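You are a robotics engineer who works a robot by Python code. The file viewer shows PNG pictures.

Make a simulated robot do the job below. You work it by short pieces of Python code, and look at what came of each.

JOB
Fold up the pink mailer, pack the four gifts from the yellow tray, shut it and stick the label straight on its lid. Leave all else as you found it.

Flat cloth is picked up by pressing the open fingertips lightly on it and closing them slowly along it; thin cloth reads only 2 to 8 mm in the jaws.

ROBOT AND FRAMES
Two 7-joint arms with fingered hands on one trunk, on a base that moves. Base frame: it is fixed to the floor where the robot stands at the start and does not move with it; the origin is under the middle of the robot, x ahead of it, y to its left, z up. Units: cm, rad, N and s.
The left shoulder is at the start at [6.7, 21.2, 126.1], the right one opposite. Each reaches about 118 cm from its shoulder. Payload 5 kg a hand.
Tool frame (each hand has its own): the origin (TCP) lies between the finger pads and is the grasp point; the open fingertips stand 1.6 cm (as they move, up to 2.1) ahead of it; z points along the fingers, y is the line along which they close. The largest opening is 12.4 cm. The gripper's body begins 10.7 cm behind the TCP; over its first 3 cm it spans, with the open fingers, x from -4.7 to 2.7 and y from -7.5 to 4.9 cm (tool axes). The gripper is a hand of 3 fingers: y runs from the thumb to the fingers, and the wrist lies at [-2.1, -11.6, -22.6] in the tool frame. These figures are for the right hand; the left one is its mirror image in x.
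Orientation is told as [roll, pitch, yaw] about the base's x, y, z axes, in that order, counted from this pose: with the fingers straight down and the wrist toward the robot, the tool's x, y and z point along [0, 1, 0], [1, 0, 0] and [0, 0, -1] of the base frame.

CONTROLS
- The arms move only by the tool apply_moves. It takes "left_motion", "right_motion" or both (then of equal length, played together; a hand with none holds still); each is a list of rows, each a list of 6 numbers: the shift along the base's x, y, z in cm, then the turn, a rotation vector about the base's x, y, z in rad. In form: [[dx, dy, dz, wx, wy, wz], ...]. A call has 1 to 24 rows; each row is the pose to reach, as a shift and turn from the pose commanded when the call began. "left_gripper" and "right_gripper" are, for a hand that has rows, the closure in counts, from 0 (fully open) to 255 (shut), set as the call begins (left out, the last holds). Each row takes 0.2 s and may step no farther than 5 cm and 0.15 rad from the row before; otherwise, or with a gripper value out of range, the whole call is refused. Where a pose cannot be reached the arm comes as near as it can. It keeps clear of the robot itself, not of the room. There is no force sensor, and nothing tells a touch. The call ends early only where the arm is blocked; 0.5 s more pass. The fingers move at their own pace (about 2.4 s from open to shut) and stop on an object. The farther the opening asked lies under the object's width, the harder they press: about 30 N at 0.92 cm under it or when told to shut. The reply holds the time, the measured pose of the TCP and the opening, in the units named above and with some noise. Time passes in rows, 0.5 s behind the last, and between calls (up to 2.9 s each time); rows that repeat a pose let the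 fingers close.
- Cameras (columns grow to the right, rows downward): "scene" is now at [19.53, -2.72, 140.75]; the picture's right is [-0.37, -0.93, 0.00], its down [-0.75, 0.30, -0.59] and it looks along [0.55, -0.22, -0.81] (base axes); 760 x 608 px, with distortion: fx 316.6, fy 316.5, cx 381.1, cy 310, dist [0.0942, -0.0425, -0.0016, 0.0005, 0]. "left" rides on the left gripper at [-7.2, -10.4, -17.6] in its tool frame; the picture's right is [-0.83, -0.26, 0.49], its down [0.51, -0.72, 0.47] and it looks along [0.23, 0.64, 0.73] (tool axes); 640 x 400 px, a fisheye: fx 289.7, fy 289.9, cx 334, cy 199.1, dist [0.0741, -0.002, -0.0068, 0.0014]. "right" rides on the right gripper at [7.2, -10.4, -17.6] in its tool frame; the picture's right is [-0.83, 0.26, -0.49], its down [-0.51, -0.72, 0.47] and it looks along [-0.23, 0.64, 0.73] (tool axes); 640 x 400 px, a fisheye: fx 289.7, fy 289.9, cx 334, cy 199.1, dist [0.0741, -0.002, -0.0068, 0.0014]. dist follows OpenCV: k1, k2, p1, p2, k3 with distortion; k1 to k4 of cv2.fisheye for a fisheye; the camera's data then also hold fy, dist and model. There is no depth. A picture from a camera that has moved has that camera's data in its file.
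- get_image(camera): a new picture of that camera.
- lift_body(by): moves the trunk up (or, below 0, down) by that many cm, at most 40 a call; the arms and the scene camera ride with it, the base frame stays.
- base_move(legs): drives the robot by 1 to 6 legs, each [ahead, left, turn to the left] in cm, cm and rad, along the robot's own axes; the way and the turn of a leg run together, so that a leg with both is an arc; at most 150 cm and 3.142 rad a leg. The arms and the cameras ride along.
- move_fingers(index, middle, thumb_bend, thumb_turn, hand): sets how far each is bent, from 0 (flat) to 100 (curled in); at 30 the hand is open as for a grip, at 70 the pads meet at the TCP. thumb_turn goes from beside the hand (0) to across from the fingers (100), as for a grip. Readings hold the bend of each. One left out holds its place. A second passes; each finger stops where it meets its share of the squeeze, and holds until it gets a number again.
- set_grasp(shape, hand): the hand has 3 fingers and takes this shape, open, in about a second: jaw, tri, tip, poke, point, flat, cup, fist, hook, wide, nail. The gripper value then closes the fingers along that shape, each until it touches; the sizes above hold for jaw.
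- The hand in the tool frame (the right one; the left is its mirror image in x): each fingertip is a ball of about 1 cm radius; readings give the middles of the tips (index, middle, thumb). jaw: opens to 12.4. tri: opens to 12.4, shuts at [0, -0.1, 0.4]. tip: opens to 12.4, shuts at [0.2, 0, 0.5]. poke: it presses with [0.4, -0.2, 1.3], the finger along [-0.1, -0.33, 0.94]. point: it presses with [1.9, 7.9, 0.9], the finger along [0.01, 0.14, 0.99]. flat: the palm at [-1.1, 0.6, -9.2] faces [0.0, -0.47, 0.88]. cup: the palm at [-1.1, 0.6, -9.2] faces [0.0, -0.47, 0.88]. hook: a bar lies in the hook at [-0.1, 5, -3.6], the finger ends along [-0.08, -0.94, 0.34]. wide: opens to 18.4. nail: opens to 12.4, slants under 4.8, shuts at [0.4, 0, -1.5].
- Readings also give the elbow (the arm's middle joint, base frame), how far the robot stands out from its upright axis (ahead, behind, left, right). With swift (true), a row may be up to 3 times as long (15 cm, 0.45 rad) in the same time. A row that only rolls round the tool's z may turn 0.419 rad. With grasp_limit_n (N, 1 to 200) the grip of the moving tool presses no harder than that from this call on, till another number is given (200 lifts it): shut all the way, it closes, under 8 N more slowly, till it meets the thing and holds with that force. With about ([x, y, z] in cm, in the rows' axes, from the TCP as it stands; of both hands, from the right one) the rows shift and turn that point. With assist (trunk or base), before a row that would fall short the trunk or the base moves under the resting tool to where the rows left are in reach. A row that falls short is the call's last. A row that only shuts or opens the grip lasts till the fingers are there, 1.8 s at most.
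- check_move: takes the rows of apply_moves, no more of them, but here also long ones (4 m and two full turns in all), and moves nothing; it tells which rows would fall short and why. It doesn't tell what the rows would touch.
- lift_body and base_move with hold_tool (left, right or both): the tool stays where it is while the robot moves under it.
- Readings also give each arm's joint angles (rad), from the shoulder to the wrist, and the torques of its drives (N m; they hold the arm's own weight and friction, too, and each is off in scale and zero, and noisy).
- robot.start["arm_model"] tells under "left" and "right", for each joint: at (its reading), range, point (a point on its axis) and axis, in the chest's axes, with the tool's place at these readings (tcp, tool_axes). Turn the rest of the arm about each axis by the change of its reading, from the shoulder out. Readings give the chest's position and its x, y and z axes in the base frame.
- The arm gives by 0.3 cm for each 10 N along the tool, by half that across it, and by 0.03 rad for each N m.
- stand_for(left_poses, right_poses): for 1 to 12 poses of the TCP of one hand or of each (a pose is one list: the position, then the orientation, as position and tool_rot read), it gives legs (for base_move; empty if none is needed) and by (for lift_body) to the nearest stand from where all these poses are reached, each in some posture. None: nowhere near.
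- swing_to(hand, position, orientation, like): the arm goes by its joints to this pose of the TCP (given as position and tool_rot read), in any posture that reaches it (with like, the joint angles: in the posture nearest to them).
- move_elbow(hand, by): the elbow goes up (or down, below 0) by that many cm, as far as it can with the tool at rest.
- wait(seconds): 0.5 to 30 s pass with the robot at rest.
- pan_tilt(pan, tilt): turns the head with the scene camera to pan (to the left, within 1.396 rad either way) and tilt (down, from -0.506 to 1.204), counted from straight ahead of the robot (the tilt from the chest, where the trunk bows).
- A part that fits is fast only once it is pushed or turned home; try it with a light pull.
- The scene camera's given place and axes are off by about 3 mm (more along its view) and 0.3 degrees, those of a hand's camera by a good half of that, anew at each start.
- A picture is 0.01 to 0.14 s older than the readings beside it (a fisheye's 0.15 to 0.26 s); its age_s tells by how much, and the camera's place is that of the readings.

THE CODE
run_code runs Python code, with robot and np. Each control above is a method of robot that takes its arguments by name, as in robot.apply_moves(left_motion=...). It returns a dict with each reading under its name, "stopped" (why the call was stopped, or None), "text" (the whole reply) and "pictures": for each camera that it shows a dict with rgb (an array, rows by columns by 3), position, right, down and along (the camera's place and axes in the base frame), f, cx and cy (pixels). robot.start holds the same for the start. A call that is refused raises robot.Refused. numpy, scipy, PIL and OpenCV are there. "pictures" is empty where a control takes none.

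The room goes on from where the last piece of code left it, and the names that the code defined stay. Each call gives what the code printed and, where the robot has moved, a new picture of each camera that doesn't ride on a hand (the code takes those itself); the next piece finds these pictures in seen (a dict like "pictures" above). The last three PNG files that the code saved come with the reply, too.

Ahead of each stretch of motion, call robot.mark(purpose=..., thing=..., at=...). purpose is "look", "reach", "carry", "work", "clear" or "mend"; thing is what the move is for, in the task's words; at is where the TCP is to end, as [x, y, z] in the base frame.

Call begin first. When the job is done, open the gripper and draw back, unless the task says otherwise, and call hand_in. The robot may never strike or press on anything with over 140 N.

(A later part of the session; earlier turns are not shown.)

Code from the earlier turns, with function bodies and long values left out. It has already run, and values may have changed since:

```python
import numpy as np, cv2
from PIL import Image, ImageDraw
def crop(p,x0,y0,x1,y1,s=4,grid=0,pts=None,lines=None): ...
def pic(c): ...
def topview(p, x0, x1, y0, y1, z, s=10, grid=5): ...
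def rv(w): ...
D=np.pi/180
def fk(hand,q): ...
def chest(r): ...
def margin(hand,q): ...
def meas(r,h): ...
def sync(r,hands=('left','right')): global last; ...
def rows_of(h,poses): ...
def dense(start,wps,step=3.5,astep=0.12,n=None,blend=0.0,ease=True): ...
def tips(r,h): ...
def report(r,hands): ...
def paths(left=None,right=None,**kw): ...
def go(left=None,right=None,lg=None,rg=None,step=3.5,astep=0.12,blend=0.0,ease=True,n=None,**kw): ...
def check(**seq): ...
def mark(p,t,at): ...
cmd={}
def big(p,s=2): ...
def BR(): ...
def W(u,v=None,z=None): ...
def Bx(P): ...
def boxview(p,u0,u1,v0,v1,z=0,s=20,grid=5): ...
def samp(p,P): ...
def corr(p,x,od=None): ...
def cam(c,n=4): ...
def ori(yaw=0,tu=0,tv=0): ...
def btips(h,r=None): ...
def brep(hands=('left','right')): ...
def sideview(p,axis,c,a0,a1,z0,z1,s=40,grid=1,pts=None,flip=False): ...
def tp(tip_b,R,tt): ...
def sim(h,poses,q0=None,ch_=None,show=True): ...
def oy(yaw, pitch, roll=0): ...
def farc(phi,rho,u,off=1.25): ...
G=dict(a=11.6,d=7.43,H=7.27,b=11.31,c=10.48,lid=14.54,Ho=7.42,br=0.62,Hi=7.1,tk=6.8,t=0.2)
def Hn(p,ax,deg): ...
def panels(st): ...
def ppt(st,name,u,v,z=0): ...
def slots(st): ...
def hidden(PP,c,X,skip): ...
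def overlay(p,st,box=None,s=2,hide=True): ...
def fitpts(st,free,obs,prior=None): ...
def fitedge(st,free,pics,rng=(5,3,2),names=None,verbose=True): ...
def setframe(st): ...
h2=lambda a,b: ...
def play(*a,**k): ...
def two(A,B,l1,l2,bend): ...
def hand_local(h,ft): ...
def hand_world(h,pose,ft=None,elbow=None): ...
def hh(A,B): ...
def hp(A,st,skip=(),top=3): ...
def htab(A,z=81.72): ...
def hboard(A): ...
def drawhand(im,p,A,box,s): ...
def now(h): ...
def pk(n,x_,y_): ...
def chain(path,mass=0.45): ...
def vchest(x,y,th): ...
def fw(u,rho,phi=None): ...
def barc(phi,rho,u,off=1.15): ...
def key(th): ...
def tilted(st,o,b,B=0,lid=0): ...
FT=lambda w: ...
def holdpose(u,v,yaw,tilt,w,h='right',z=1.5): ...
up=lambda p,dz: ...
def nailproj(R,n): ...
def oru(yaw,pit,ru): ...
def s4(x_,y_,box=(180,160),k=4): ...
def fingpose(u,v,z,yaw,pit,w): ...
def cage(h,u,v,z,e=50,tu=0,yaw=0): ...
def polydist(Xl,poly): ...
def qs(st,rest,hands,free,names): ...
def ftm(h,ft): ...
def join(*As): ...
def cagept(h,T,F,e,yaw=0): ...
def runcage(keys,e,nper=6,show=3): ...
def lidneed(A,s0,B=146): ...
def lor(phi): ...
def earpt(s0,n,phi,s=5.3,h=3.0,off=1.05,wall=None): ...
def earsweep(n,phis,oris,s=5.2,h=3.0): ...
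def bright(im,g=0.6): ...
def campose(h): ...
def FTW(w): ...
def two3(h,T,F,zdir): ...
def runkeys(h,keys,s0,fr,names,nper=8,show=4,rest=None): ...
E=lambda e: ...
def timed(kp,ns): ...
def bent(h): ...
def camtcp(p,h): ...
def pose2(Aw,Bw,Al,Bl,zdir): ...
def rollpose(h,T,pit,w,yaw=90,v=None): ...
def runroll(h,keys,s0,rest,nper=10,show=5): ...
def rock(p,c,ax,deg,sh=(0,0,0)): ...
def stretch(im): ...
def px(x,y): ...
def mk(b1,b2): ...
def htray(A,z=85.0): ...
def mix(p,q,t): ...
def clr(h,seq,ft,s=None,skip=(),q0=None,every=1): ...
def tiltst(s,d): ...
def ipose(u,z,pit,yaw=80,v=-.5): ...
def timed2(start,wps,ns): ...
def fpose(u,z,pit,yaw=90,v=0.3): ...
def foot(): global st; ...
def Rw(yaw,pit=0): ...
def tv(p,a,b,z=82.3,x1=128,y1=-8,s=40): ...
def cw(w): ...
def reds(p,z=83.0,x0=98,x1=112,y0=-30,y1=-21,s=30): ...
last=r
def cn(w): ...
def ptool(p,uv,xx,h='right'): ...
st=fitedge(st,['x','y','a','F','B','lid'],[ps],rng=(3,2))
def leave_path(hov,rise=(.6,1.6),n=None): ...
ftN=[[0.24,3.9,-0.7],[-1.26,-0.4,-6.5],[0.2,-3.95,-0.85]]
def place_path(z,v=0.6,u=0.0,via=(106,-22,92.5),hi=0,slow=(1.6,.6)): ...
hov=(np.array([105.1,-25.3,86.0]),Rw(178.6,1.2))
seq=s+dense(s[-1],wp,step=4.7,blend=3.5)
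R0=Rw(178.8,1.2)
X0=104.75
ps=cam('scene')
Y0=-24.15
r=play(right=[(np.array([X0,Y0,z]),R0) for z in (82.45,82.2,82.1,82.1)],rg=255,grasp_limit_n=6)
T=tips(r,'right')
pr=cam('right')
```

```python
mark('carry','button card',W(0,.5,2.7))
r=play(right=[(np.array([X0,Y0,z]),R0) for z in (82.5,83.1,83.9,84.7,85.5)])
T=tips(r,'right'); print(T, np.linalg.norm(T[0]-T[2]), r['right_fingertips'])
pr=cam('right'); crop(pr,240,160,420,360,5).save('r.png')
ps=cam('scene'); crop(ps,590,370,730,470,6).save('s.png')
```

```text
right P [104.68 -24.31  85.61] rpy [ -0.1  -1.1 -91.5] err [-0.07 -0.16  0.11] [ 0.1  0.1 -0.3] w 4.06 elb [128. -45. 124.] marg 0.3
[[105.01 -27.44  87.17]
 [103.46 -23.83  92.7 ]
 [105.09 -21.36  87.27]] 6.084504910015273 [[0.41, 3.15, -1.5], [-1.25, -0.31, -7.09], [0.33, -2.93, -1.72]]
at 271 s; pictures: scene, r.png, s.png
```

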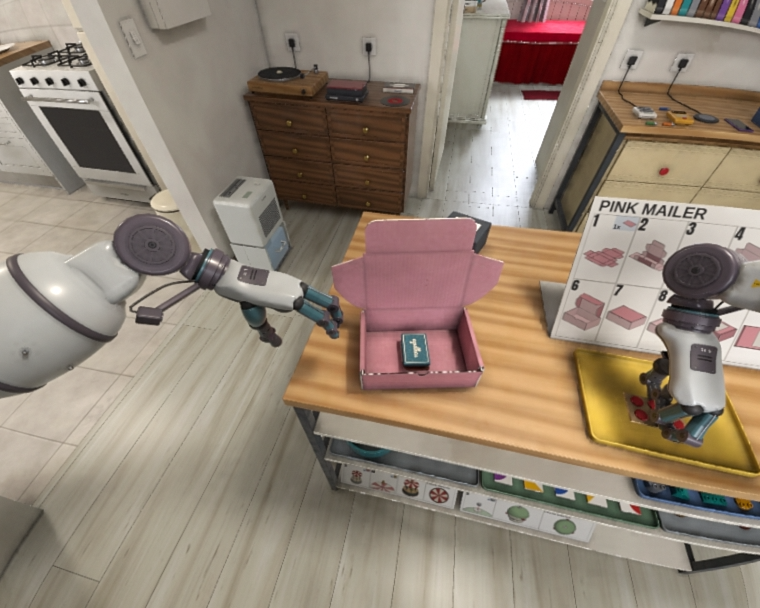

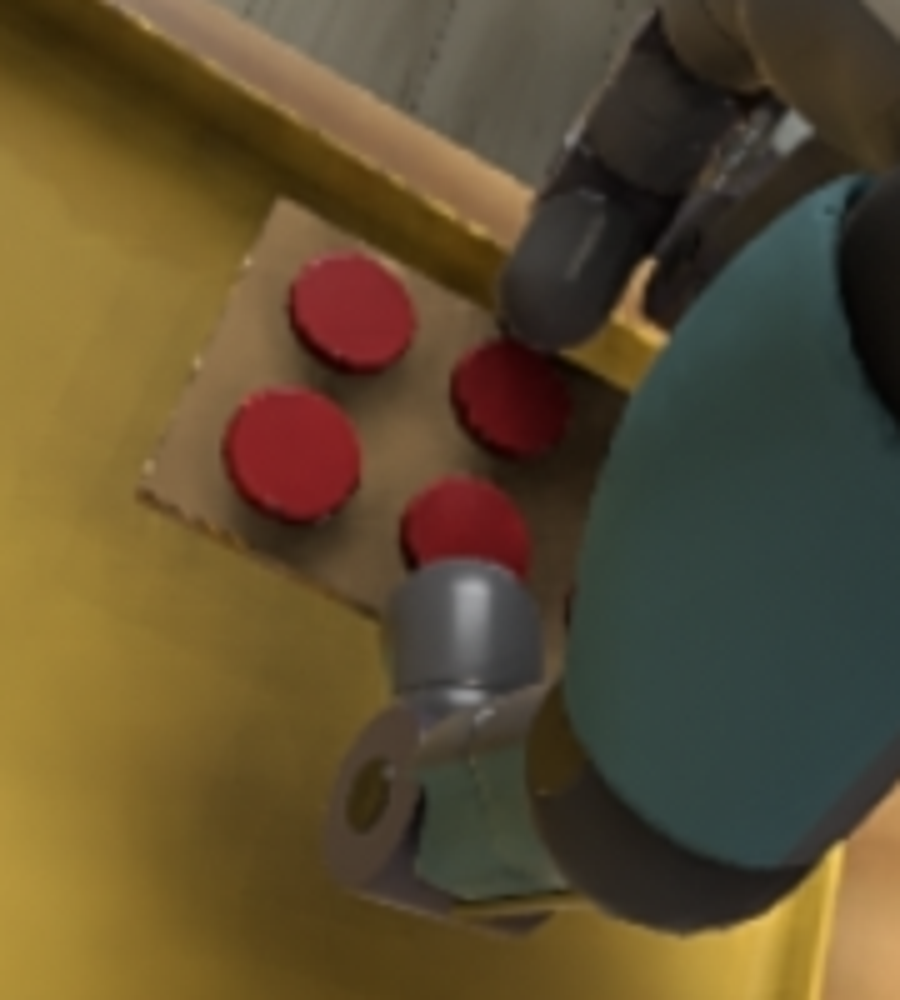

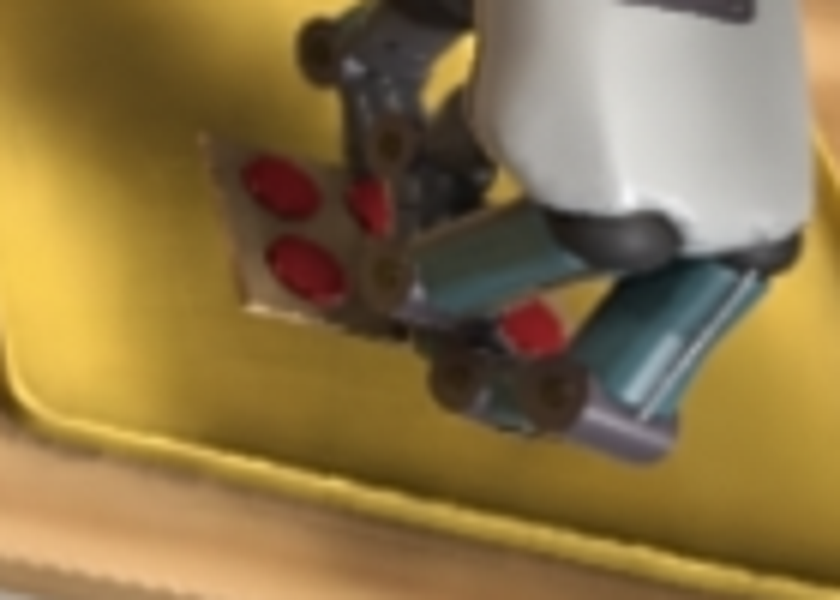

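```python
Rp=Rw(90+st['a'],1.0); c0=cmd['right']; zc=2.75; v=.55; end=(W(0,v,zc),Rp)
wp=[(c0[0]+[-4,0,5.5],mix(c0,end,.15)[1]),(W(17,-4.5,11.7),mix(c0,end,.85)[1]),(W(7,v-.9,11.9),Rp),(W(0,v-.2,10.2),Rp),(W(0,v,zc+1.6),Rp)]
seq=dense(c0,wp,step=4.0,blend=3.5)+[(W(0,v,zc+.6),Rp),end]
print(len(seq)); clr('right',seq,last['right_fingertips'],st,every=4)
c=check(right=seq[:24]); 
if 'every row is in reach' in c['text'] and len(seq)<=24:
    mark('carry','button card',end[0])
    r=play(right=seq)
    print(Bx(meas(r,'right')[0]), Bx(tips(r,'right')), r['right_fingertips'])
    pr=cam('right'); Image.fromarray(pr['rgb']).save('r.png')
    ps=cam('scene'); crop(ps,340,270,500,400,6).save('s.png')
```

```text
21
0 [ 40.  -14.6   4.1] ik 0.0 m 0.3 5 [(22.1, 'wrist', 'dR'), (24.1, 'flange', 'dR')] tab (4.9, 'thumb') tray (1.6, 'thumb') brd (10.9, 'wrist')
4 [ 32.1 -11.8   9.7] ik 0.0 m 0.43 5 [(18.5, 'middle', 'oR'), (18.6, 'middle', 'brR')] tab (10.4, 'thumb') tray (7.1, 'thumb') brd (13.0, 'wrist')
8 [22.5 -7.1 11. ] ik 0.0 m 0.55 3 [(7.9, 'index', 'oR'), (8.0, 'index', 'brR')] tab (11.7, 'index') tray (10.2, 'thumb') brd (13.8, 'thumb')
12 [11.  -2.  11.8] ik 0.0 m 0.5 3 [(5.4, 'thumb', 'brR'), (5.4, 'thumb', 'oR')] tab (12.6, 'index') tray (18.9, 'thumb') brd (16.9, 'wrist')
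16 [0.  0.5 7. ] ik 0.0 m 0.54 3 [(2.2, 'wrist', 'tuck'), (3.3, 'flange', 'tuck')] tab (7.8, 'index') tray (24.6, 'arm') brd (19.6, 'arm')
20 [0.  0.5 2.7] ik 0.0 m 0.58 3 [(1.5, 'wrist', 'tuck'), (2.0, 'wrist', 'lid')] tab (3.5, 'index') tray (21.4, 'arm') brd (17.8, 'arm')
every row is in reach
right fingertips at the last pose, as now bent (base frame): [[59.1, -19.6, 86.3], [62.1, -17.2, 91.9], [65.0, -18.1, 86.4]]
right P [ 61.81 -18.45  85.11] rpy [   0.2   -1.3 -166.7] err [-0.18  0.04  0.44] [-0.2  0.3  0.1] w 4.08 elb [112. -27. 123.] marg 0.58
[-0.17  0.63  3.19] [[-3.1   0.17  4.73]
 [ 0.31  1.9  10.27]
 [ 2.8   0.31  4.84]] [[0.45, 2.97, -1.47], [-1.25, -0.31, -7.09], [0.33, -2.93, -1.72]]
at 276 s; pictures: scene, r.png, s.png
```

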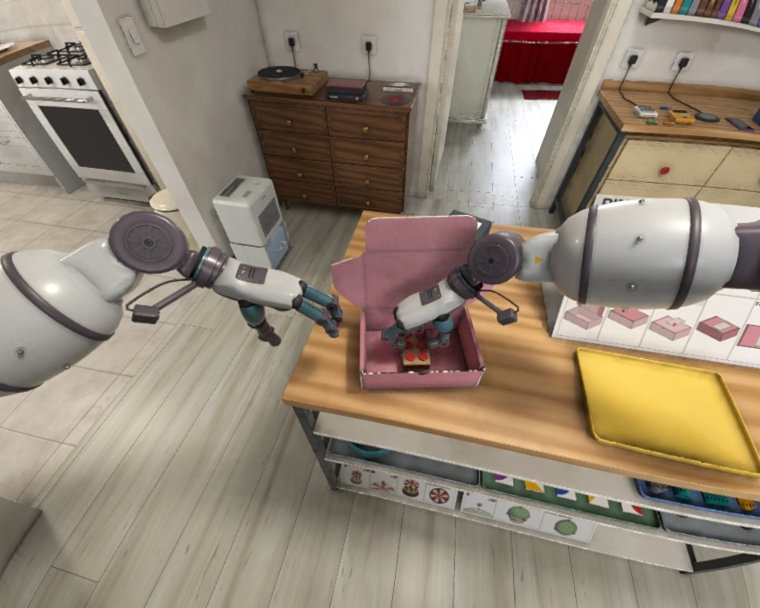

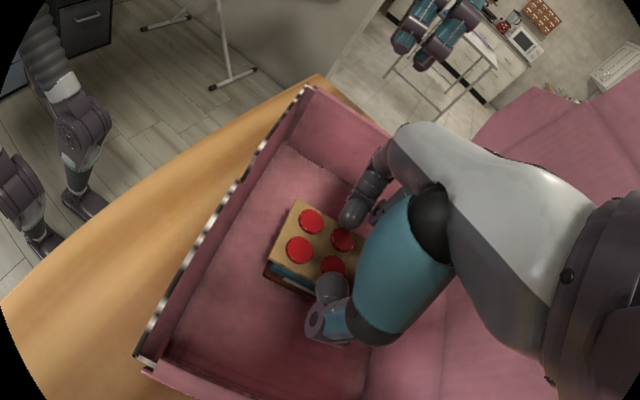

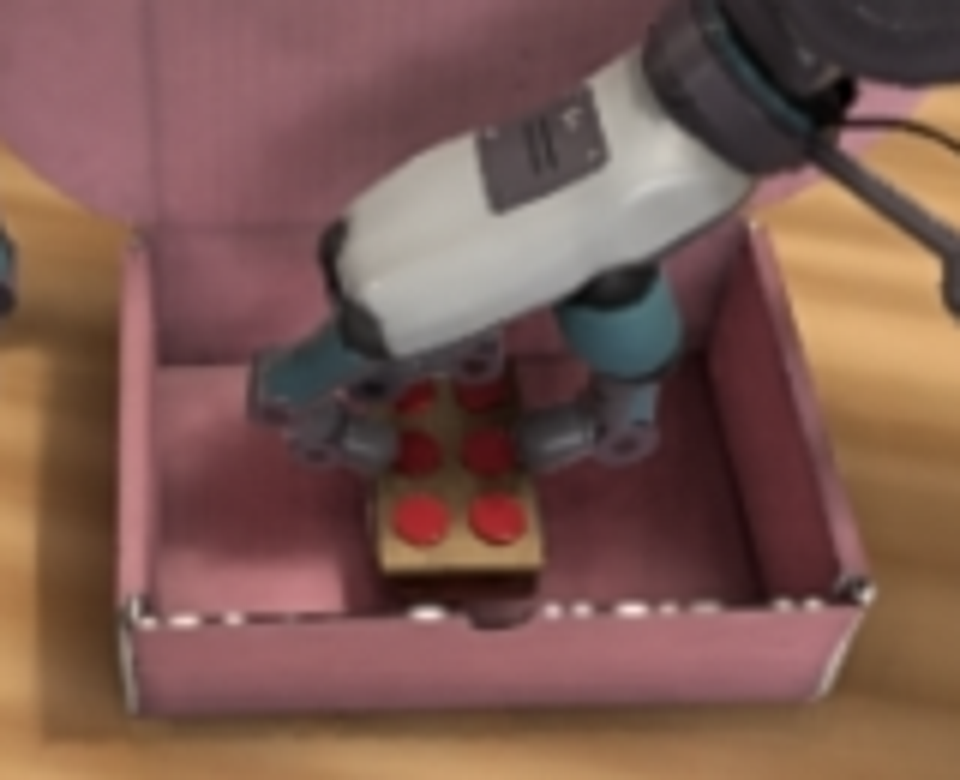

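```python
PP=panels(st)
for k in ('lid','tuck','dR','dL','eFR','eBR'): print(k,np.round(PP[k][2],2).tolist())
print(G)
pl=cam('left')
overlay(ps,st,(310,200,530,410),5).save('s.png')
Image.fromarray(pl['rgb']).save('l.png')
print(last['left_joint angles'],last['right_joint angles'])
```

```text
lid [[-10.48, 14.7], [10.48, 14.7], [10.48, 29.24], [-10.48, 29.24]]
tuck [[-10.1, 29.24], [10.1, 29.24], [10.0, 34.24], [9.5, 35.49], [8.2, 36.04], [-8.2, 36.04], [-9.5, 35.49], [-10.0, 34.24]]
dR [[10.48, 14.9], [11.48, 15.1], [13.88, 16.9], [15.48, 18.8], [16.93, 21.3], [16.93, 26.4], [10.48, 28.8]]
dL [[-10.48, 14.9], [-11.48, 15.1], [-13.88, 16.9], [-15.48, 18.8], [-16.93, 21.3], [-16.93, 26.4], [-10.48, 28.8]]
eFR [[11.31, -7.73], [17.91, -7.73], [18.31, -8.08], [18.31, -12.93], [15.91, -14.23], [11.31, -14.63]]
eBR [[11.31, 7.73], [17.91, 7.73], [18.31, 8.08], [18.31, 12.93], [15.91, 14.23], [11.31, 14.63]]
{'a': 11.6, 'd': 7.43, 'H': 7.27, 'b': 11.31, 'c': 10.48, 'lid': 14.54, 'Ho': 7.42, 'br': 0.62, 'Hi': 7.1, 'tk': 6.8, 't': 0.2}
[1.082, 1.033, -0.714, 2.082, 1.815, -1.089, -0.81] [1.965, 0.85, -1.911, 1.936, -1.267, 0.679, 2.365]
at 276 s; pictures: s.png, l.png
```

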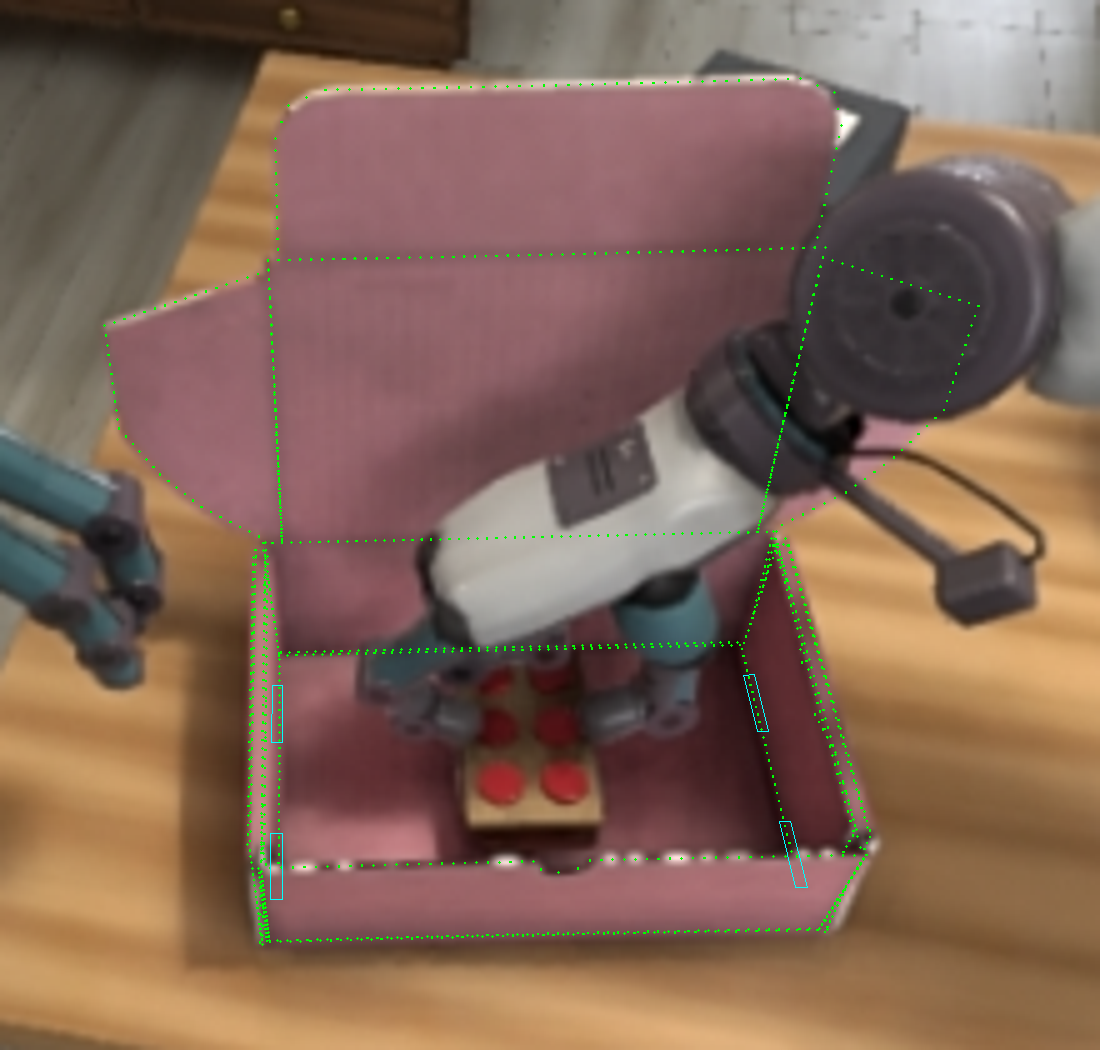

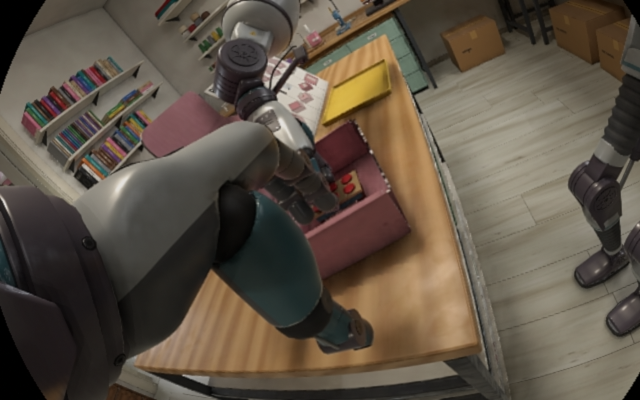

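```python
src='''
def PW(s,name,x,y,n):
    return (panels(s)[name][0]@np.array([x,y,n,1.]))[:3]
def LW(s,u,sv,n): return PW(s,'lid',u,14.7+sv,n)
def LR(s): return panels(s)['lid'][0][:3,:3]
def frame2(y,z):
    y=y/np.linalg.norm(y); z=z-y*(z@y); z=z/np.linalg.norm(z); return np.array([np.cross(y,z),y,z]).T
def lidpose(h,s,T,F,zdir,w=None):
    """T,F,zdir in lid coordinates (|u|,s,n); mirrored for the left hand"""
    m=np.array([1 if h=='right' else -1,1,1]); Tw=LW(s,*(np.array(T)*m)); Fw=LW(s,*(np.array(F)*m)); d=Fw-Tw
    if w is None: w=np.sqrt(d@d-.37**2)-2.05
    ft=ftm(h,FTW(w)); dl=(ft[0]+ft[1])/2-ft[2]
    R=frame2(d,LR(s)@(np.array(zdir,float)*m))@frame2(dl,np.array([0,0,1.])).T
    return (Tw-R@ft[2],R),w
def toL(s,X):
    T=panels(s)['lid'][0]; return (np.asarray(X)-T[:3,3])@T[:3,:3]-[0,14.7,0]
def flapT(th,w,sv,off=1.3):
    t=th*D; return np.array([10.48+w*np.cos(t)+off*np.sin(t),sv,w*np.sin(t)-off*np.cos(t)])
'''
open('lib8.py','w').write(src); exec(src)
def s1pose(h,th,wop=5.0,wc=4.0,sv=10.8,zdir=(-.25,-.9,-.33),nf=None,sf=None):
    T=flapT(th,wc,sv); d=np.hypot(wop+2.05,.37); sf=sv if sf is None else sf
    from scipy.optimize import brentq
    def mk(n):
        F=np.array([T[0]-np.sqrt(max(d*d-(n-T[2])**2-(sf-sv)**2,.01)),sf,n]); return lidpose(h,st,T,F,zdir,wop)[0]
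    def g(n):
        p=mk(n); X=toL(st,p[0]+ftm(h,FTW(wop))[:2]@p[1].T); return X[:,2].min()-(1.0 if nf is None else nf)
    return mk(brentq(g,0,5.5))
for h in ('right','left'):
    seq=[s1pose(h,t) for t in (0,20,40,60,80,100,120)]
    ss=[dict(st,dL=t,dR=t) for t in (0,20,40,60,80,100,120)]
    for p,s_ in zip(seq,ss):
        A=hand_world(h,p,ftm(h,FTW(5.))); print(h,toL(st,p[0]+ftm(h,FTW(5.))@p[1].T).round(1).tolist(),hp(A,s_,top=4), 'wrist',Bx(A[1][A[0]=='wrist'][0]).round(0))
    o=sim(h,dense(cmd[h],[seq[0]],step=4)+seq); print(o[-7:,8:].round(2))
```

```text
right [[8.8, 10.3, 2.9], [7.7, 11.3, 1.0], [14.5, 10.8, -1.3]] [(-0.1, 'thumb', 'dR'), (-0.0, 'middle', 'lid'), (1.7, 'middle', 'tuck'), (1.9, 'index', 'lid')] wrist [25. 10. 40.]
right [[8.2, 10.3, 3.1], [7.5, 11.3, 1.0], [14.7, 10.8, 0.1]] [(-0.0, 'middle', 'lid'), (0.0, 'thumb', 'dR'), (1.6, 'middle', 'tuck'), (2.1, 'index', 'lid')] wrist [24.  7. 40.]
right [[7.5, 10.4, 3.2], [7.2, 11.2, 1.0], [14.4, 10.8, 1.6]] [(-0.0, 'middle', 'lid'), (0.0, 'thumb', 'dR'), (1.2, 'middle', 'tuck'), (2.1, 'palm', 'tuck')] wrist [23.  4. 41.]
right [[6.5, 10.4, 3.3], [6.6, 11.2, 1.0], [13.6, 10.8, 2.8]] [(-0.0, 'middle', 'lid'), (0.0, 'thumb', 'dR'), (0.9, 'middle', 'tuck'), (1.8, 'palm', 'tuck')] wrist [21.  3. 41.]
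right [[5.4, 10.5, 3.3], [5.8, 11.1, 1.0], [12.5, 10.8, 3.7]] [(-0.0, 'middle', 'lid'), (0.1, 'thumb', 'dR'), (0.6, 'middle', 'tuck'), (1.4, 'palm', 'tuck')] wrist [20.  2. 41.]
right [[4.0, 10.5, 3.3], [4.6, 11.1, 1.0], [11.1, 10.8, 4.2]] [(0.0, 'middle', 'lid'), (0.1, 'thumb', 'dR'), (0.4, 'middle', 'tuck'), (1.2, 'palm', 'tuck')] wrist [18.  1. 42.]
right [[2.6, 10.5, 3.3], [3.1, 11.1, 1.0], [9.6, 10.8, 4.1]] [(-0.0, 'middle', 'lid'), (0.2, 'thumb', 'dR'), (0.4, 'middle', 'tuck'), (1.3, 'palm', 'tuck')] wrist [16.  1. 42.]
right maxerr 0.0 min margins [0.77 1.27 0.67 0.47 1.42 0.89 0.3 ] elbow end [118. -32. 130.] min z 123.0
[[118.2  -31.83 125.09   2.01   1.01  -1.64   1.77  -0.91   1.11   1.47]
 [119.61 -33.16 126.06   2.05   1.05  -1.68   1.86  -1.01   0.98   1.72]
 [120.2  -33.78 127.21   2.1    1.06  -1.74   1.94  -1.14   0.88   2.01]
 [120.09 -33.74 128.36   2.15   1.06  -1.79   1.99  -1.27   0.83   2.3 ]
 [119.53 -33.26 129.28   2.18   1.04  -1.83   2.03  -1.37   0.8    2.53]
 [118.71 -32.54 129.84   2.2    1.02  -1.85   2.04  -1.43   0.79   2.67]
 [117.78 -31.71 130.02   2.2    0.99  -1.85   2.05  -1.45   0.78   2.7 ]]
left [[-8.8, 10.3, 2.9], [-7.7, 11.3, 1.0], [-14.5, 10.8, -1.3]] [(-0.1, 'thumb', 'dL'), (-0.0, 'middle', 'lid'), (1.7, 'middle', 'tuck'), (1.9, 'index', 'lid')] wrist [-25.  10.  40.]
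left [[-8.2, 10.3, 3.1], [-7.5, 11.3, 1.0], [-14.7, 10.8, 0.1]] [(-0.0, 'middle', 'lid'), (0.0, 'thumb', 'dL'), (1.6, 'middle', 'tuck'), (2.1, 'index', 'lid')] wrist [-24.   7.  40.]
left [[-7.5, 10.4, 3.2], [-7.2, 11.2, 1.0], [-14.4, 10.8, 1.6]] [(-0.0, 'middle', 'lid'), (0.0, 'thumb', 'dL'), (1.2, 'middle', 'tuck'), (2.1, 'palm', 'tuck')] wrist [-23.   4.  41.]
left [[-6.5, 10.4, 3.3], [-6.6, 11.2, 1.0], [-13.6, 10.8, 2.8]] [(0.0, 'middle', 'lid'), (0.0, 'thumb', 'dL'), (0.9, 'middle', 'tuck'), (1.8, 'palm', 'tuck')] wrist [-21.   3.  41.]
left [[-5.4, 10.5, 3.3], [-5.8, 11.1, 1.0], [-12.5, 10.8, 3.7]] [(0.0, 'middle', 'lid'), (0.1, 'thumb', 'dL'), (0.6, 'middle', 'tuck'), (1.4, 'palm', 'tuck')] wrist [-20.   2.  41.]
left [[-4.0, 10.5, 3.3], [-4.6, 11.1, 1.0], [-11.1, 10.8, 4.2]] [(0.0, 'middle', 'lid'), (0.1, 'thumb', 'dL'), (0.4, 'middle', 'tuck'), (1.2, 'palm', 'tuck')] wrist [-18.   1.  42.]
left [[-2.6, 10.5, 3.3], [-3.1, 11.1, 1.0], [-9.6, 10.8, 4.1]] [(0.0, 'middle', 'lid'), (0.2, 'thumb', 'dL'), (0.4, 'middle', 'tuck'), (1.3, 'palm', 'tuck')] wrist [-16.   1.  42.]
left maxerr 0.0 min margins [1.5  1.02 1.61 0.45 1.06 0.62 1.81] elbow end [ 13. -45. 106.] min z 105.0
[[ 10.54 -48.   105.71   1.42   0.68  -0.85   1.85   1.68  -1.39  -1.19]
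 [  9.61 -48.92 106.05   1.42   0.71  -0.87   1.93   1.55  -1.32  -0.94]
 [  9.4  -48.93 106.4    1.43   0.71  -0.89   2.     1.43  -1.29  -0.68]
 [  9.82 -48.28 106.56   1.44   0.7   -0.92   2.04   1.32  -1.3   -0.44]
 [ 10.66 -47.3  106.48   1.45   0.67  -0.93   2.05   1.24  -1.33  -0.26]
 [ 11.67 -46.25 106.31   1.46   0.64  -0.94   2.05   1.19  -1.35  -0.16]
 [ 12.67 -45.26 106.17   1.47   0.62  -0.96   2.04   1.18  -1.36  -0.15]]
at 276 s; pictures: none, as the robot has not moved
```

```python
from scipy.optimize import brentq
WOP=3.8
def s1pose(h,th,wop=WOP,wc=4.0,sv=10.6,zdir=(-.27,-.89,-.36),nf=1.0,off=1.3,du=0):
    T=flapT(th,wc,sv,off)+[du,0,0]; d=np.hypot(wop+2.05,.37)
    def mk(n):
        F=np.array([T[0]-np.sqrt(max(d*d-(n-T[2])**2,.01)),sv,n]); return lidpose(h,st,T,F,zdir,wop)[0]
    def g(n):
        p=mk(n); X=toL(st,p[0]+ftm(h,FTW(wop))[:2]@p[1].T); return X[:,2].min()-nf
    return mk(brentq(g,0,min(5.5,T[2]+d-.2)))
ths=(0,15,30,45,60,75,90,100,108)
S1={h:[s1pose(h,t) for t in ths] for h in ('left','right')}
for i,t in enumerate(ths):
    A={h:hand_world(h,S1[h][i],ftm(h,FTW(WOP))) for h in S1}
    print(t,toL(st,S1['right'][i][0]+np.array(FTW(WOP))@S1['right'][i][1].T).round(1).tolist(),hp(A['right'],dict(st,dL=t,dR=t),top=4),hh(A['left'],A['right']))
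def mir(h,b): return np.array(b,float)*[1 if h=='right' else -1,1,1]
pre={h:s1pose(h,0,off=1.9,nf=1.6,wc=4.2) for h in S1}
print(Bx(pre['right'][0]), toL(st,pre['right'][0]+np.array(FTW(WOP))@pre['right'][1].T).round(1).tolist())
P0,Rp=cmd['right']
up=[(P0+[0,0,z],Rp) for z in (.45,.9,2.0)]+[(W(.3,.3,7.8),Rp),(W(1.8,-.3,11.0),Rp)]
AP={}
for h,c0 in (('right',up[-1]),('left',cmd['left'])):
    p=pre[h]; b=Bx(p[0])
    wp=[(W(b+mir(h,[1.5 if h=='right' else 4.5,-4.5,2.5])),mix(c0,p,.75)[1]),(W(b+mir(h,[2.2,.2,3.3])),p[1]),p]
    AP[h]=dense(c0,wp,step=3.5,blend=2.0,n=12)
ws=[max(WOP,12.4-.75*(i)) for i in range(12)]
clr('right',AP['right'],[ftm('right',FTW(w)) for w in ws],st)
clr('left',AP['left'],[ftm('left',FTW(max(WOP,w-2.8))) for w in ws],st)
```

```text
0 [[10.2, 10.1, 2.7], [8.9, 11.1, 1.0], [14.5, 10.6, -1.3]] [(0.0, 'middle', 'lid'), (-0.0, 'thumb', 'dR'), (0.8, 'middle', 'dR'), (1.7, 'index', 'dR')] (14.4, 'middle', 'middle')
15 [[9.7, 10.1, 2.9], [8.8, 11.1, 1.0], [14.7, 10.6, -0.2]] [(0.0, 'middle', 'lid'), (0.0, 'thumb', 'dR'), (0.9, 'middle', 'dR'), (1.9, 'index', 'lid')] (13.0, 'middle', 'middle')
30 [[9.1, 10.1, 3.1], [8.6, 11.1, 1.0], [14.6, 10.6, 0.9]] [(-0.0, 'middle', 'lid'), (0.0, 'thumb', 'dR'), (1.1, 'middle', 'dR'), (1.6, 'middle', 'tuck')] (11.6, 'middle', 'middle')
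45 [[8.5, 10.1, 3.2], [8.3, 11.1, 1.0], [14.2, 10.6, 1.9]] [(-0.0, 'middle', 'lid'), (0.0, 'thumb', 'dR'), (1.3, 'middle', 'tuck'), (1.4, 'middle', 'dR')] (10.2, 'middle', 'middle')
60 [[7.7, 10.2, 3.3], [7.8, 11.0, 1.0], [13.6, 10.6, 2.8]] [(-0.0, 'middle', 'lid'), (0.0, 'thumb', 'dR'), (1.0, 'middle', 'tuck'), (1.8, 'middle', 'dR')] (8.9, 'middle', 'middle')
75 [[6.9, 10.2, 3.3], [7.3, 11.0, 1.0], [12.8, 10.6, 3.5]] [(0.0, 'middle', 'lid'), (0.1, 'thumb', 'dR'), (0.6, 'middle', 'tuck'), (1.6, 'palm', 'tuck')] (7.5, 'index', 'index')
90 [[5.9, 10.3, 3.2], [6.5, 10.9, 1.0], [11.8, 10.6, 4.0]] [(-0.0, 'middle', 'lid'), (0.1, 'thumb', 'dR'), (0.4, 'middle', 'tuck'), (1.2, 'palm', 'tuck')] (5.5, 'index', 'index')
100 [[5.2, 10.3, 3.2], [5.9, 10.9, 1.0], [11.1, 10.6, 4.2]] [(-0.0, 'middle', 'lid'), (0.1, 'thumb', 'dR'), (0.3, 'middle', 'tuck'), (1.1, 'palm', 'tuck')] (4.1, 'index', 'index')
108 [[4.7, 10.3, 3.2], [5.3, 10.9, 1.0], [10.5, 10.6, 4.2]] [(0.0, 'middle', 'lid'), (0.1, 'thumb', 'dR'), (0.3, 'middle', 'tuck'), (1.0, 'palm', 'tuck')] (2.9, 'index', 'index')
[12.86  8.59 18.09] [[11.4, 10.1, 3.0], [9.8, 11.1, 1.6], [14.7, 10.6, -1.9]]
0 [ 2.3 -0.1 11.4] ik 0.0 m 0.5 3 [(2.6, 'thumb', 'brR'), (2.6, 'thumb', 'iR')] tab (10.0, 'thumb') tray (24.2, 'thumb') brd (21.4, 'arm')
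1 [ 3.9  0.4 12.6] ik 0.0 m 0.52 3 [(3.4, 'thumb', 'brR'), (3.4, 'thumb', 'iR')] tab (11.1, 'thumb') tray (23.7, 'thumb') brd (20.1, 'wrist')
2 [ 5.8  1.1 14. ] ik 0.0 m 0.55 3 [(4.6, 'palm', 'tuck'), (4.7, 'thumb', 'brR')] tab (12.4, 'thumb') tray (23.3, 'thumb') brd (18.6, 'wrist')
3 [ 7.6  1.7 15.5] ik 0.0 m 0.58 3 [(4.0, 'thumb', 'dR'), (4.7, 'palm', 'tuck')] tab (13.7, 'thumb') tray (22.9, 'thumb') brd (17.1, 'wrist')
4 [ 9.5  2.4 16.9] ik 0.0 m 0.61 3 [(3.1, 'thumb', 'dR'), (4.9, 'thumb', 'lid')] tab (15.1, 'thumb') tray (22.8, 'thumb') brd (15.9, 'wrist')
5 [11.4  3.1 18.3] ik 0.0 m 0.65 3 [(2.2, 'thumb', 'dR'), (5.4, 'thumb', 'lid')] tab (16.6, 'thumb') tray (22.8, 'thumb') brd (15.0, 'wrist')
6 [13.3  3.7 19.8] ik 0.0 m 0.69 3 [(1.5, 'thumb', 'dR'), (5.9, 'middle', 'lid')] tab (18.0, 'thumb') tray (23.0, 'thumb') brd (14.3, 'wrist')
7 [14.4  5.  20.7] ik 0.0 m 0.72 5 [(0.7, 'thumb', 'dR'), (4.9, 'middle', 'dR')] tab (19.1, 'thumb') tray (23.7, 'thumb') brd (13.6, 'wrist')
8 [14.8  7.1 21.1] ik 0.0 m 0.65 5 [(0.8, 'thumb', 'dR'), (3.0, 'middle', 'dR')] tab (19.5, 'thumb') tray (24.9, 'thumb') brd (12.6, 'wrist')
9 [14.5  8.5 20.6] ik 0.0 m 0.62 5 [(1.4, 'thumb', 'dR'), (1.6, 'middle', 'dR')] tab (19.1, 'thumb') tray (25.7, 'thumb') brd (11.1, 'cam')
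10 [13.3  8.6 18.8] ik 0.0 m 0.65 5 [(1.0, 'middle', 'lid'), (1.0, 'thumb', 'dR')] tab (17.3, 'thumb') tray (25.5, 'thumb') brd (10.2, 'cam')
11 [12.9  8.6 18.1] ik 0.0 m 0.66 5 [(0.7, 'middle', 'lid'), (0.7, 'thumb', 'dR')] tab (16.6, 'thumb') tray (25.5, 'thumb') brd (9.9, 'cam')
0 [-21.7  -1.9  12.8] ik 0.0 m 0.44 3 [(6.7, 'index', 'brL'), (6.7, 'index', 'oL')] tab (10.1, 'thumb') tray (48.5, 'index') brd (48.6, 'middle')
1 [-21.1  -1.1  13.8] ik 0.0 m 0.47 3 [(7.3, 'index', 'brL'), (7.3, 'index', 'oL')] tab (11.2, 'thumb') tray (48.7, 'index') brd (48.4, 'middle')
2 [-20.5  -0.2  15.1] ik 0.0 m 0.49 3 [(7.5, 'middle', 'dL'), (8.2, 'index', 'brL')] tab (12.5, 'thumb') tray (48.9, 'index') brd (48.2, 'middle')
3 [-19.8   0.7  16.3] ik 0.0 m 0.52 3 [(7.0, 'middle', 'dL'), (8.2, 'middle', 'lid')] tab (13.9, 'thumb') tray (49.1, 'index') brd (48.0, 'middle')
4 [-19.1   1.7  17.5] ik 0.0 m 0.55 3 [(6.5, 'middle', 'dL'), (7.0, 'thumb', 'dL')] tab (15.3, 'thumb') tray (49.3, 'middle') brd (47.9, 'middle')
5 [-18.4   2.6  18.7] ik 0.0 m 0.58 3 [(5.4, 'thumb', 'dL'), (6.0, 'middle', 'dL')] tab (16.7, 'thumb') tray (49.5, 'middle') brd (47.7, 'middle')
6 [-17.7   3.6  19.9] ik 0.0 m 0.56 5 [(3.9, 'thumb', 'dL'), (5.3, 'middle', 'dL')] tab (18.1, 'thumb') tray (49.7, 'middle') brd (47.5, 'middle')
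7 [-16.9   5.1  20.7] ik 0.0 m 0.5 5 [(2.1, 'thumb', 'dL'), (4.0, 'middle', 'dL')] tab (19.0, 'thumb') tray (49.8, 'middle') brd (47.0, 'middle')
8 [-15.9   7.2  21.1] ik 0.0 m 0.45 5 [(0.7, 'thumb', 'dL'), (2.2, 'middle', 'dL')] tab (19.6, 'thumb') tray (49.7, 'middle') brd (46.1, 'middle')
9 [-14.6   8.6  20.6] ik 0.0 m 0.42 5 [(0.7, 'thumb', 'dL'), (0.9, 'middle', 'dL')] tab (19.1, 'thumb') tray (48.6, 'middle') brd (44.7, 'middle')
10 [-13.3   8.6  18.8] ik 0.0 m 0.44 5 [(0.6, 'middle', 'dL'), (0.6, 'middle', 'lid')] tab (17.3, 'thumb') tray (46.8, 'middle') brd (43.1, 'middle')
11 [-12.9   8.6  18.1] ik 0.0 m 0.45 5 [(0.6, 'middle', 'lid'), (0.6, 'thumb', 'dL')] tab (16.6, 'thumb') tray (46.2, 'middle') brd (42.5, 'middle')
at 276 s; pictures: none, as the robot has not moved
```

```python
mark('clear','button card',up[-1][0])
clr('right',up,ftN,st)
r=play(right=up,rg=cn(5.8),grasp_limit_n=200)
r=robot.set_grasp(shape='jaw',hand='right'); last=r
print(r['right_fingertips'],r['right_gripper_width'])
ps=cam('scene'); overlay(ps,st,(310,200,530,410),5).save('s.png')
```

```text
0 [0.  0.5 3.2] ik 0.0 m 0.58 3 [(1.6, 'wrist', 'tuck'), (2.2, 'wrist', 'lid')] tab (3.1, 'thumb') tray (22.0, 'arm') brd (18.1, 'arm')
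1 [0.  0.5 3.7] ik 0.0 m 0.57 3 [(1.6, 'wrist', 'tuck'), (2.4, 'wrist', 'lid')] tab (3.5, 'thumb') tray (22.4, 'arm') brd (18.3, 'arm')
2 [0.  0.5 4.7] ik 0.0 m 0.56 3 [(1.7, 'wrist', 'tuck'), (3.0, 'flange', 'lid')] tab (4.6, 'thumb') tray (23.2, 'arm') brd (18.7, 'arm')
3 [0.3 0.3 7.8] ik 0.0 m 0.53 3 [(2.6, 'wrist', 'tuck'), (3.6, 'flange', 'tuck')] tab (7.7, 'thumb') tray (25.4, 'arm') brd (20.1, 'arm')
4 [ 1.8 -0.3 11. ] ik 0.0 m 0.5 3 [(4.5, 'flange', 'tuck'), (5.0, 'wrist', 'tuck')] tab (10.9, 'thumb') tray (26.2, 'thumb') brd (21.5, 'arm')
right P [ 63.9  -19.08  93.01] rpy [   0.1   -1.3 -166.7] err [-0.03 -0.18  0.09] [-0.1  0.3  0.1] w 5.76 elb [115. -29. 126.] marg 0.5
[[0.7, 6.49, 0.51], [-1.67, 6.4, 0.48], [0.02, -7.13, 0.3]] 11.34
at 278 s; pictures: scene, s.png
```

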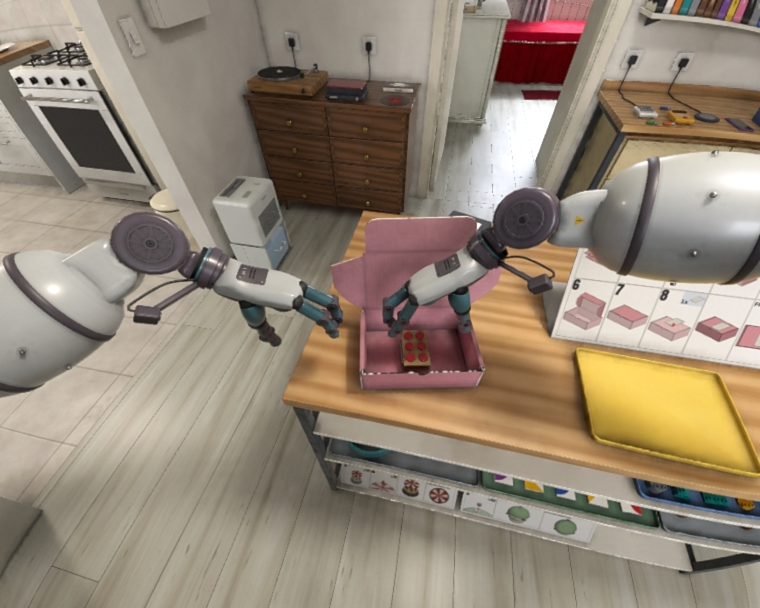

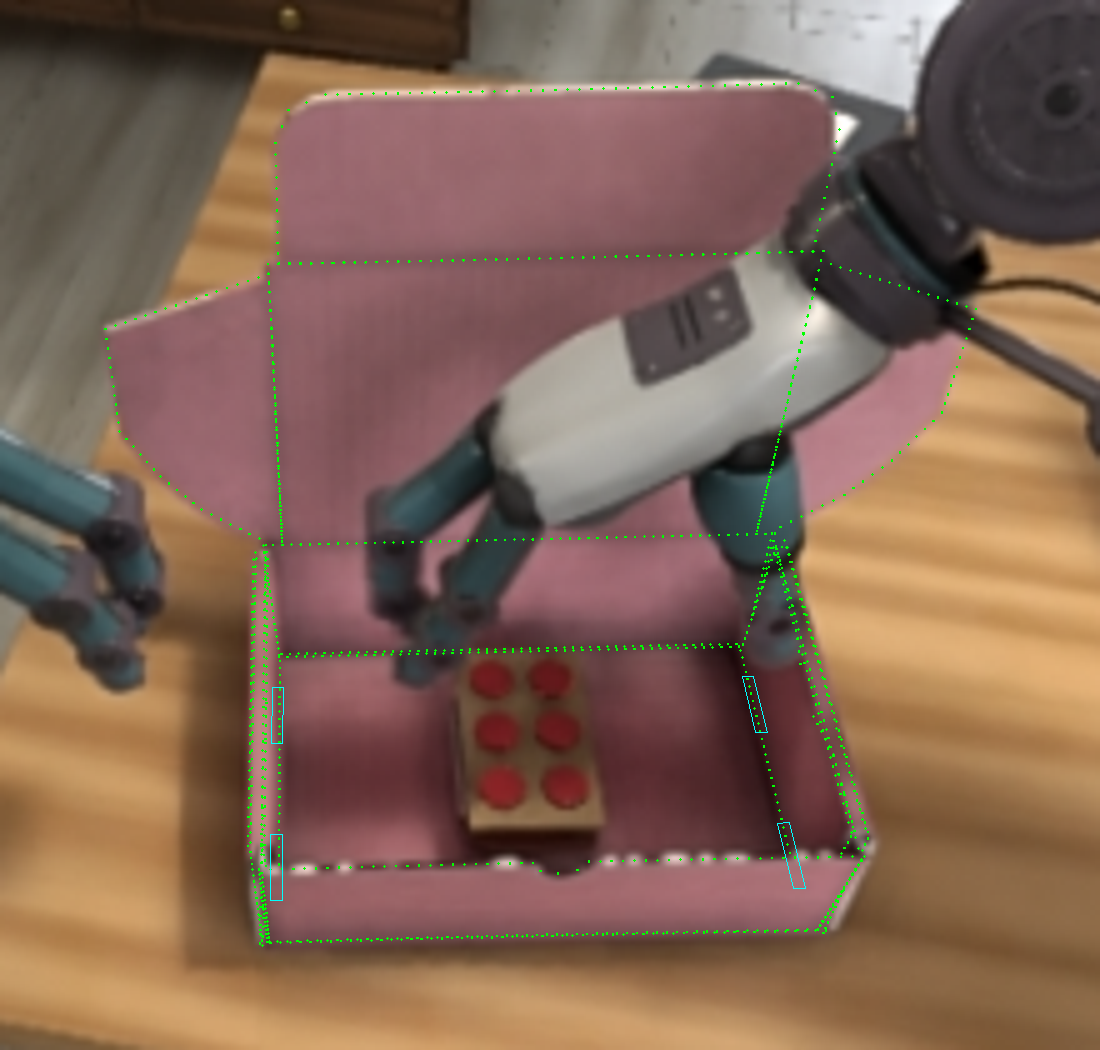

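```python
pl=cam('left'); pr=cam('right')
s2_=fitedge(dict(st),['x','y','a','F','B','lid'],[ps])
src='''
def rotabout(p,c,ax,deg):
    Q=rv(np.asarray(ax,float)*deg*D); return (c+Q@(p[0]-c),Q@p[1])
def UA(): return BR()[:,0]
def tuckT(th,a,u,off=1.2):
    """centre of a ball on the OUTER face of the tuck (off>0) or the inner (off<0)"""
    t=th*D; return np.array([u,14.54+a*np.cos(t)+off*np.sin(t),a*np.sin(t)-off*np.cos(t)])
def s2pose(h,th,s=None,u=6.8,a=4.5,skew=27,lead=0,dn=0,back=0):
    s=s or st; k=skew*D
    R=frame2(LR(s)@[0,0,-1.],LR(s)@mir(h,[-np.cos(k),-np.sin(k),0]))
    c=LW(s,*mir(h,[u,14.54+a,-.1])); p=(c-R@[0,0,.45+back],R)
    p=rotabout(p,c,UA(),lead); p=rotabout(p,LW(s,0,14.54,-.1),UA(),th)
    return (p[0]-LR(s)@[0,dn,0],p[1])
def mir(h,b): return np.array(b,float)*[1 if h=='right' else -1,1,1]
'''
open('lib8.py','a').write(src); exec(src)
for h in ('right','left'):
    q=sim(h,AP[h]+S1[h],show=False)[-1,11:]
    s2=[s2pose(h,t) for t in range(0,101,20)]
    tr=dense(S1[h][-1],[s2pose(h,0,back=7),s2[0]],step=3)
    o=sim(h,tr+dense(s2[0],s2[1:],step=2),q0=q); print(o[::2,8:].round(2))
    for p,t in zip(s2,range(0,101,20)):
        A=hand_world(h,p,ftm(h,FTW(.2))); print(t,hp(A,dict(st,dL=62,dR=62,tuck=t),skip=('tuck',),top=2),htab(A),Bx(A[1][A[0]=='wrist'][0]).round(0))
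```

```text
x=62.13(0.02) y=-19.05(0.02) a=13.24(0.10) F=86.28(0.55) B=83.05(0.54) lid=2.47(0.77) | n 449 med 0.36
right maxerr 0.0 min margins [0.25 0.75 0.01 0.39 1.38 0.97 0.  ] elbow end [101. -57.  81.] min z 81.0
[[118.79 -32.69 130.27   2.21   1.02  -1.87   2.06  -1.49   0.77   2.78]
 [119.59 -33.43 129.85   2.2    1.05  -1.85   2.03  -1.4    0.75   2.82]
 [120.8  -34.59 129.17   2.18   1.08  -1.82   1.98  -1.27   0.72   2.89]
 [121.94 -35.8  128.52   2.16   1.12  -1.8    1.95  -1.16   0.69   2.97]
 [122.56 -36.88 131.26   2.31   1.13  -2.     1.93  -0.95   0.58   3.  ]
 [122.94 -37.91 133.75   2.46   1.13  -2.19   1.92  -0.72   0.48   3.  ]
 [123.37 -38.95 135.4    2.56   1.14  -2.34   1.93  -0.5    0.4    3.  ]
 [123.83 -40.01 136.6    2.65   1.14  -2.46   1.94  -0.27   0.33   3.  ]
 [124.32 -41.08 137.49   2.72   1.15  -2.56   1.97  -0.06   0.26   3.  ]
 [122.79 -38.51 136.29   2.59   1.11  -2.45   2.02  -0.02   0.14   2.97]
 [122.18 -37.54 135.73   2.54   1.09  -2.41   2.03  -0.02   0.1    2.96]
 [123.55 -38.47 132.9    2.45   1.15  -2.31   2.05  -0.05   0.06   2.88]
 [126.1  -41.22 124.67   2.     1.26  -1.83   2.1   -0.17  -0.     2.7 ]
 [126.74 -44.77 114.86   1.26   1.25  -1.07   2.13  -0.34   0.01   2.56]
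 [124.74 -49.02 104.57   0.77   1.1   -0.55   2.12  -0.48   0.1    2.37]
 [119.88 -53.31  95.1    0.56   0.88  -0.29   2.08  -0.57   0.27   2.15]
 [113.27 -56.49  88.03   0.49   0.66  -0.14   2.02  -0.61   0.49   1.93]
 [106.97 -57.87  83.85   0.48   0.5   -0.06   1.93  -0.61   0.73   1.71]
 [102.15 -57.49  81.84   0.51   0.38  -0.01   1.84  -0.59   0.95   1.51]
 [100.65 -57.04  81.42   0.52   0.35   0.     1.8   -0.58   1.03   1.43]]
0 [(2.2, 'middle', 'lid'), (3.5, 'thumb', 'lid')] (23.8, 'middle') [28. -1. 36.]
20 [(2.2, 'middle', 'lid'), (3.5, 'thumb', 'lid')] (24.1, 'middle') [28. -5. 31.]
40 [(2.2, 'middle', 'lid'), (3.5, 'thumb', 'lid')] (20.3, 'wrist') [28. -7. 26.]
60 [(2.2, 'middle', 'lid'), (2.6, 'thumb', 'dR')] (14.2, 'wrist') [28. -8. 20.]
80 [(0.8, 'thumb', 'dR'), (2.2, 'middle', 'lid')] (8.4, 'wrist') [28. -6. 14.]
100 [(-0.5, 'thumb', 'dR'), (2.2, 'middle', 'lid')] (3.5, 'wrist') [28. -3.  9.]
left maxerr 0.0 min margins [1.54 1.03 1.64 0.28 1.58 0.63 1.63] elbow end [ 15. -67.  89.] min z 89.0
[[ 12.07 -46.41 105.48   1.43   0.63  -0.92   2.07   1.14  -1.38  -0.08]
 [ 11.53 -47.42 104.94   1.4    0.65  -0.87   2.05   1.18  -1.35   0.  ]
 [ 10.75 -49.11 104.01   1.36   0.67  -0.79   2.04   1.23  -1.3    0.14]
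 [ 10.07 -50.89 103.     1.3    0.69  -0.72   2.03   1.26  -1.25   0.3 ]
 [  9.52 -52.75 101.92   1.25   0.71  -0.65   2.04   1.28  -1.2    0.46]
 [  9.15 -54.62 100.8    1.19   0.73  -0.58   2.05   1.28  -1.15   0.64]
 [  8.98 -56.43  99.61   1.13   0.74  -0.51   2.07   1.26  -1.1    0.84]
 [  9.11 -58.07  98.34   1.07   0.74  -0.45   2.1    1.21  -1.06   1.07]
 [  9.63 -59.41  96.9    1.01   0.73  -0.39   2.13   1.14  -1.04   1.31]
 [ 12.39 -57.67  94.82   1.01   0.65  -0.46   2.13   1.02  -1.04   1.35]
 [ 13.47 -57.09  94.08   1.01   0.63  -0.49   2.13   0.98  -1.04   1.37]
 [ 13.46 -58.26  93.43   0.98   0.63  -0.48   2.16   0.93  -0.98   1.33]
 [ 13.65 -61.32  91.81   0.89   0.64  -0.47   2.21   0.81  -0.81   1.22]
 [ 14.03 -64.5   90.33   0.8    0.65  -0.47   2.23   0.7   -0.61   1.09]
 [ 14.17 -67.18  89.5    0.73   0.66  -0.49   2.22   0.61  -0.38   0.96]
 [ 13.85 -68.89  89.41   0.69   0.68  -0.53   2.18   0.54  -0.13   0.84]
 [ 13.48 -69.38  89.64   0.68   0.69  -0.58   2.12   0.45   0.13   0.74]
 [ 13.59 -68.94  89.62   0.7    0.69  -0.63   2.03   0.35   0.37   0.66]
 [ 14.24 -67.76  89.31   0.72   0.67  -0.67   1.93   0.24   0.59   0.59]
 [ 14.6  -67.18  89.15   0.74   0.66  -0.68   1.89   0.2    0.67   0.56]]
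0 [(2.2, 'middle', 'lid'), (3.5, 'thumb', 'lid')] (23.8, 'middle') [-28.  -1.  36.]
20 [(2.2, 'middle', 'lid'), (3.5, 'thumb', 'lid')] (24.1, 'middle') [-28.  -5.  31.]
40 [(2.2, 'middle', 'lid'), (3.5, 'thumb', 'lid')] (20.3, 'wrist') [-28.  -7.  26.]
60 [(2.2, 'middle', 'lid'), (2.6, 'thumb', 'dL')] (14.2, 'wrist') [-28.  -8.  20.]
80 [(0.8, 'thumb', 'dL'), (2.2, 'middle', 'lid')] (8.4, 'wrist') [-28.  -6.  14.]
100 [(-0.5, 'thumb', 'dL'), (2.2, 'middle', 'lid')] (3.7, 'wrist') [-28.  -3.   9.]
at 278 s; pictures: none, as the robot has not moved
```

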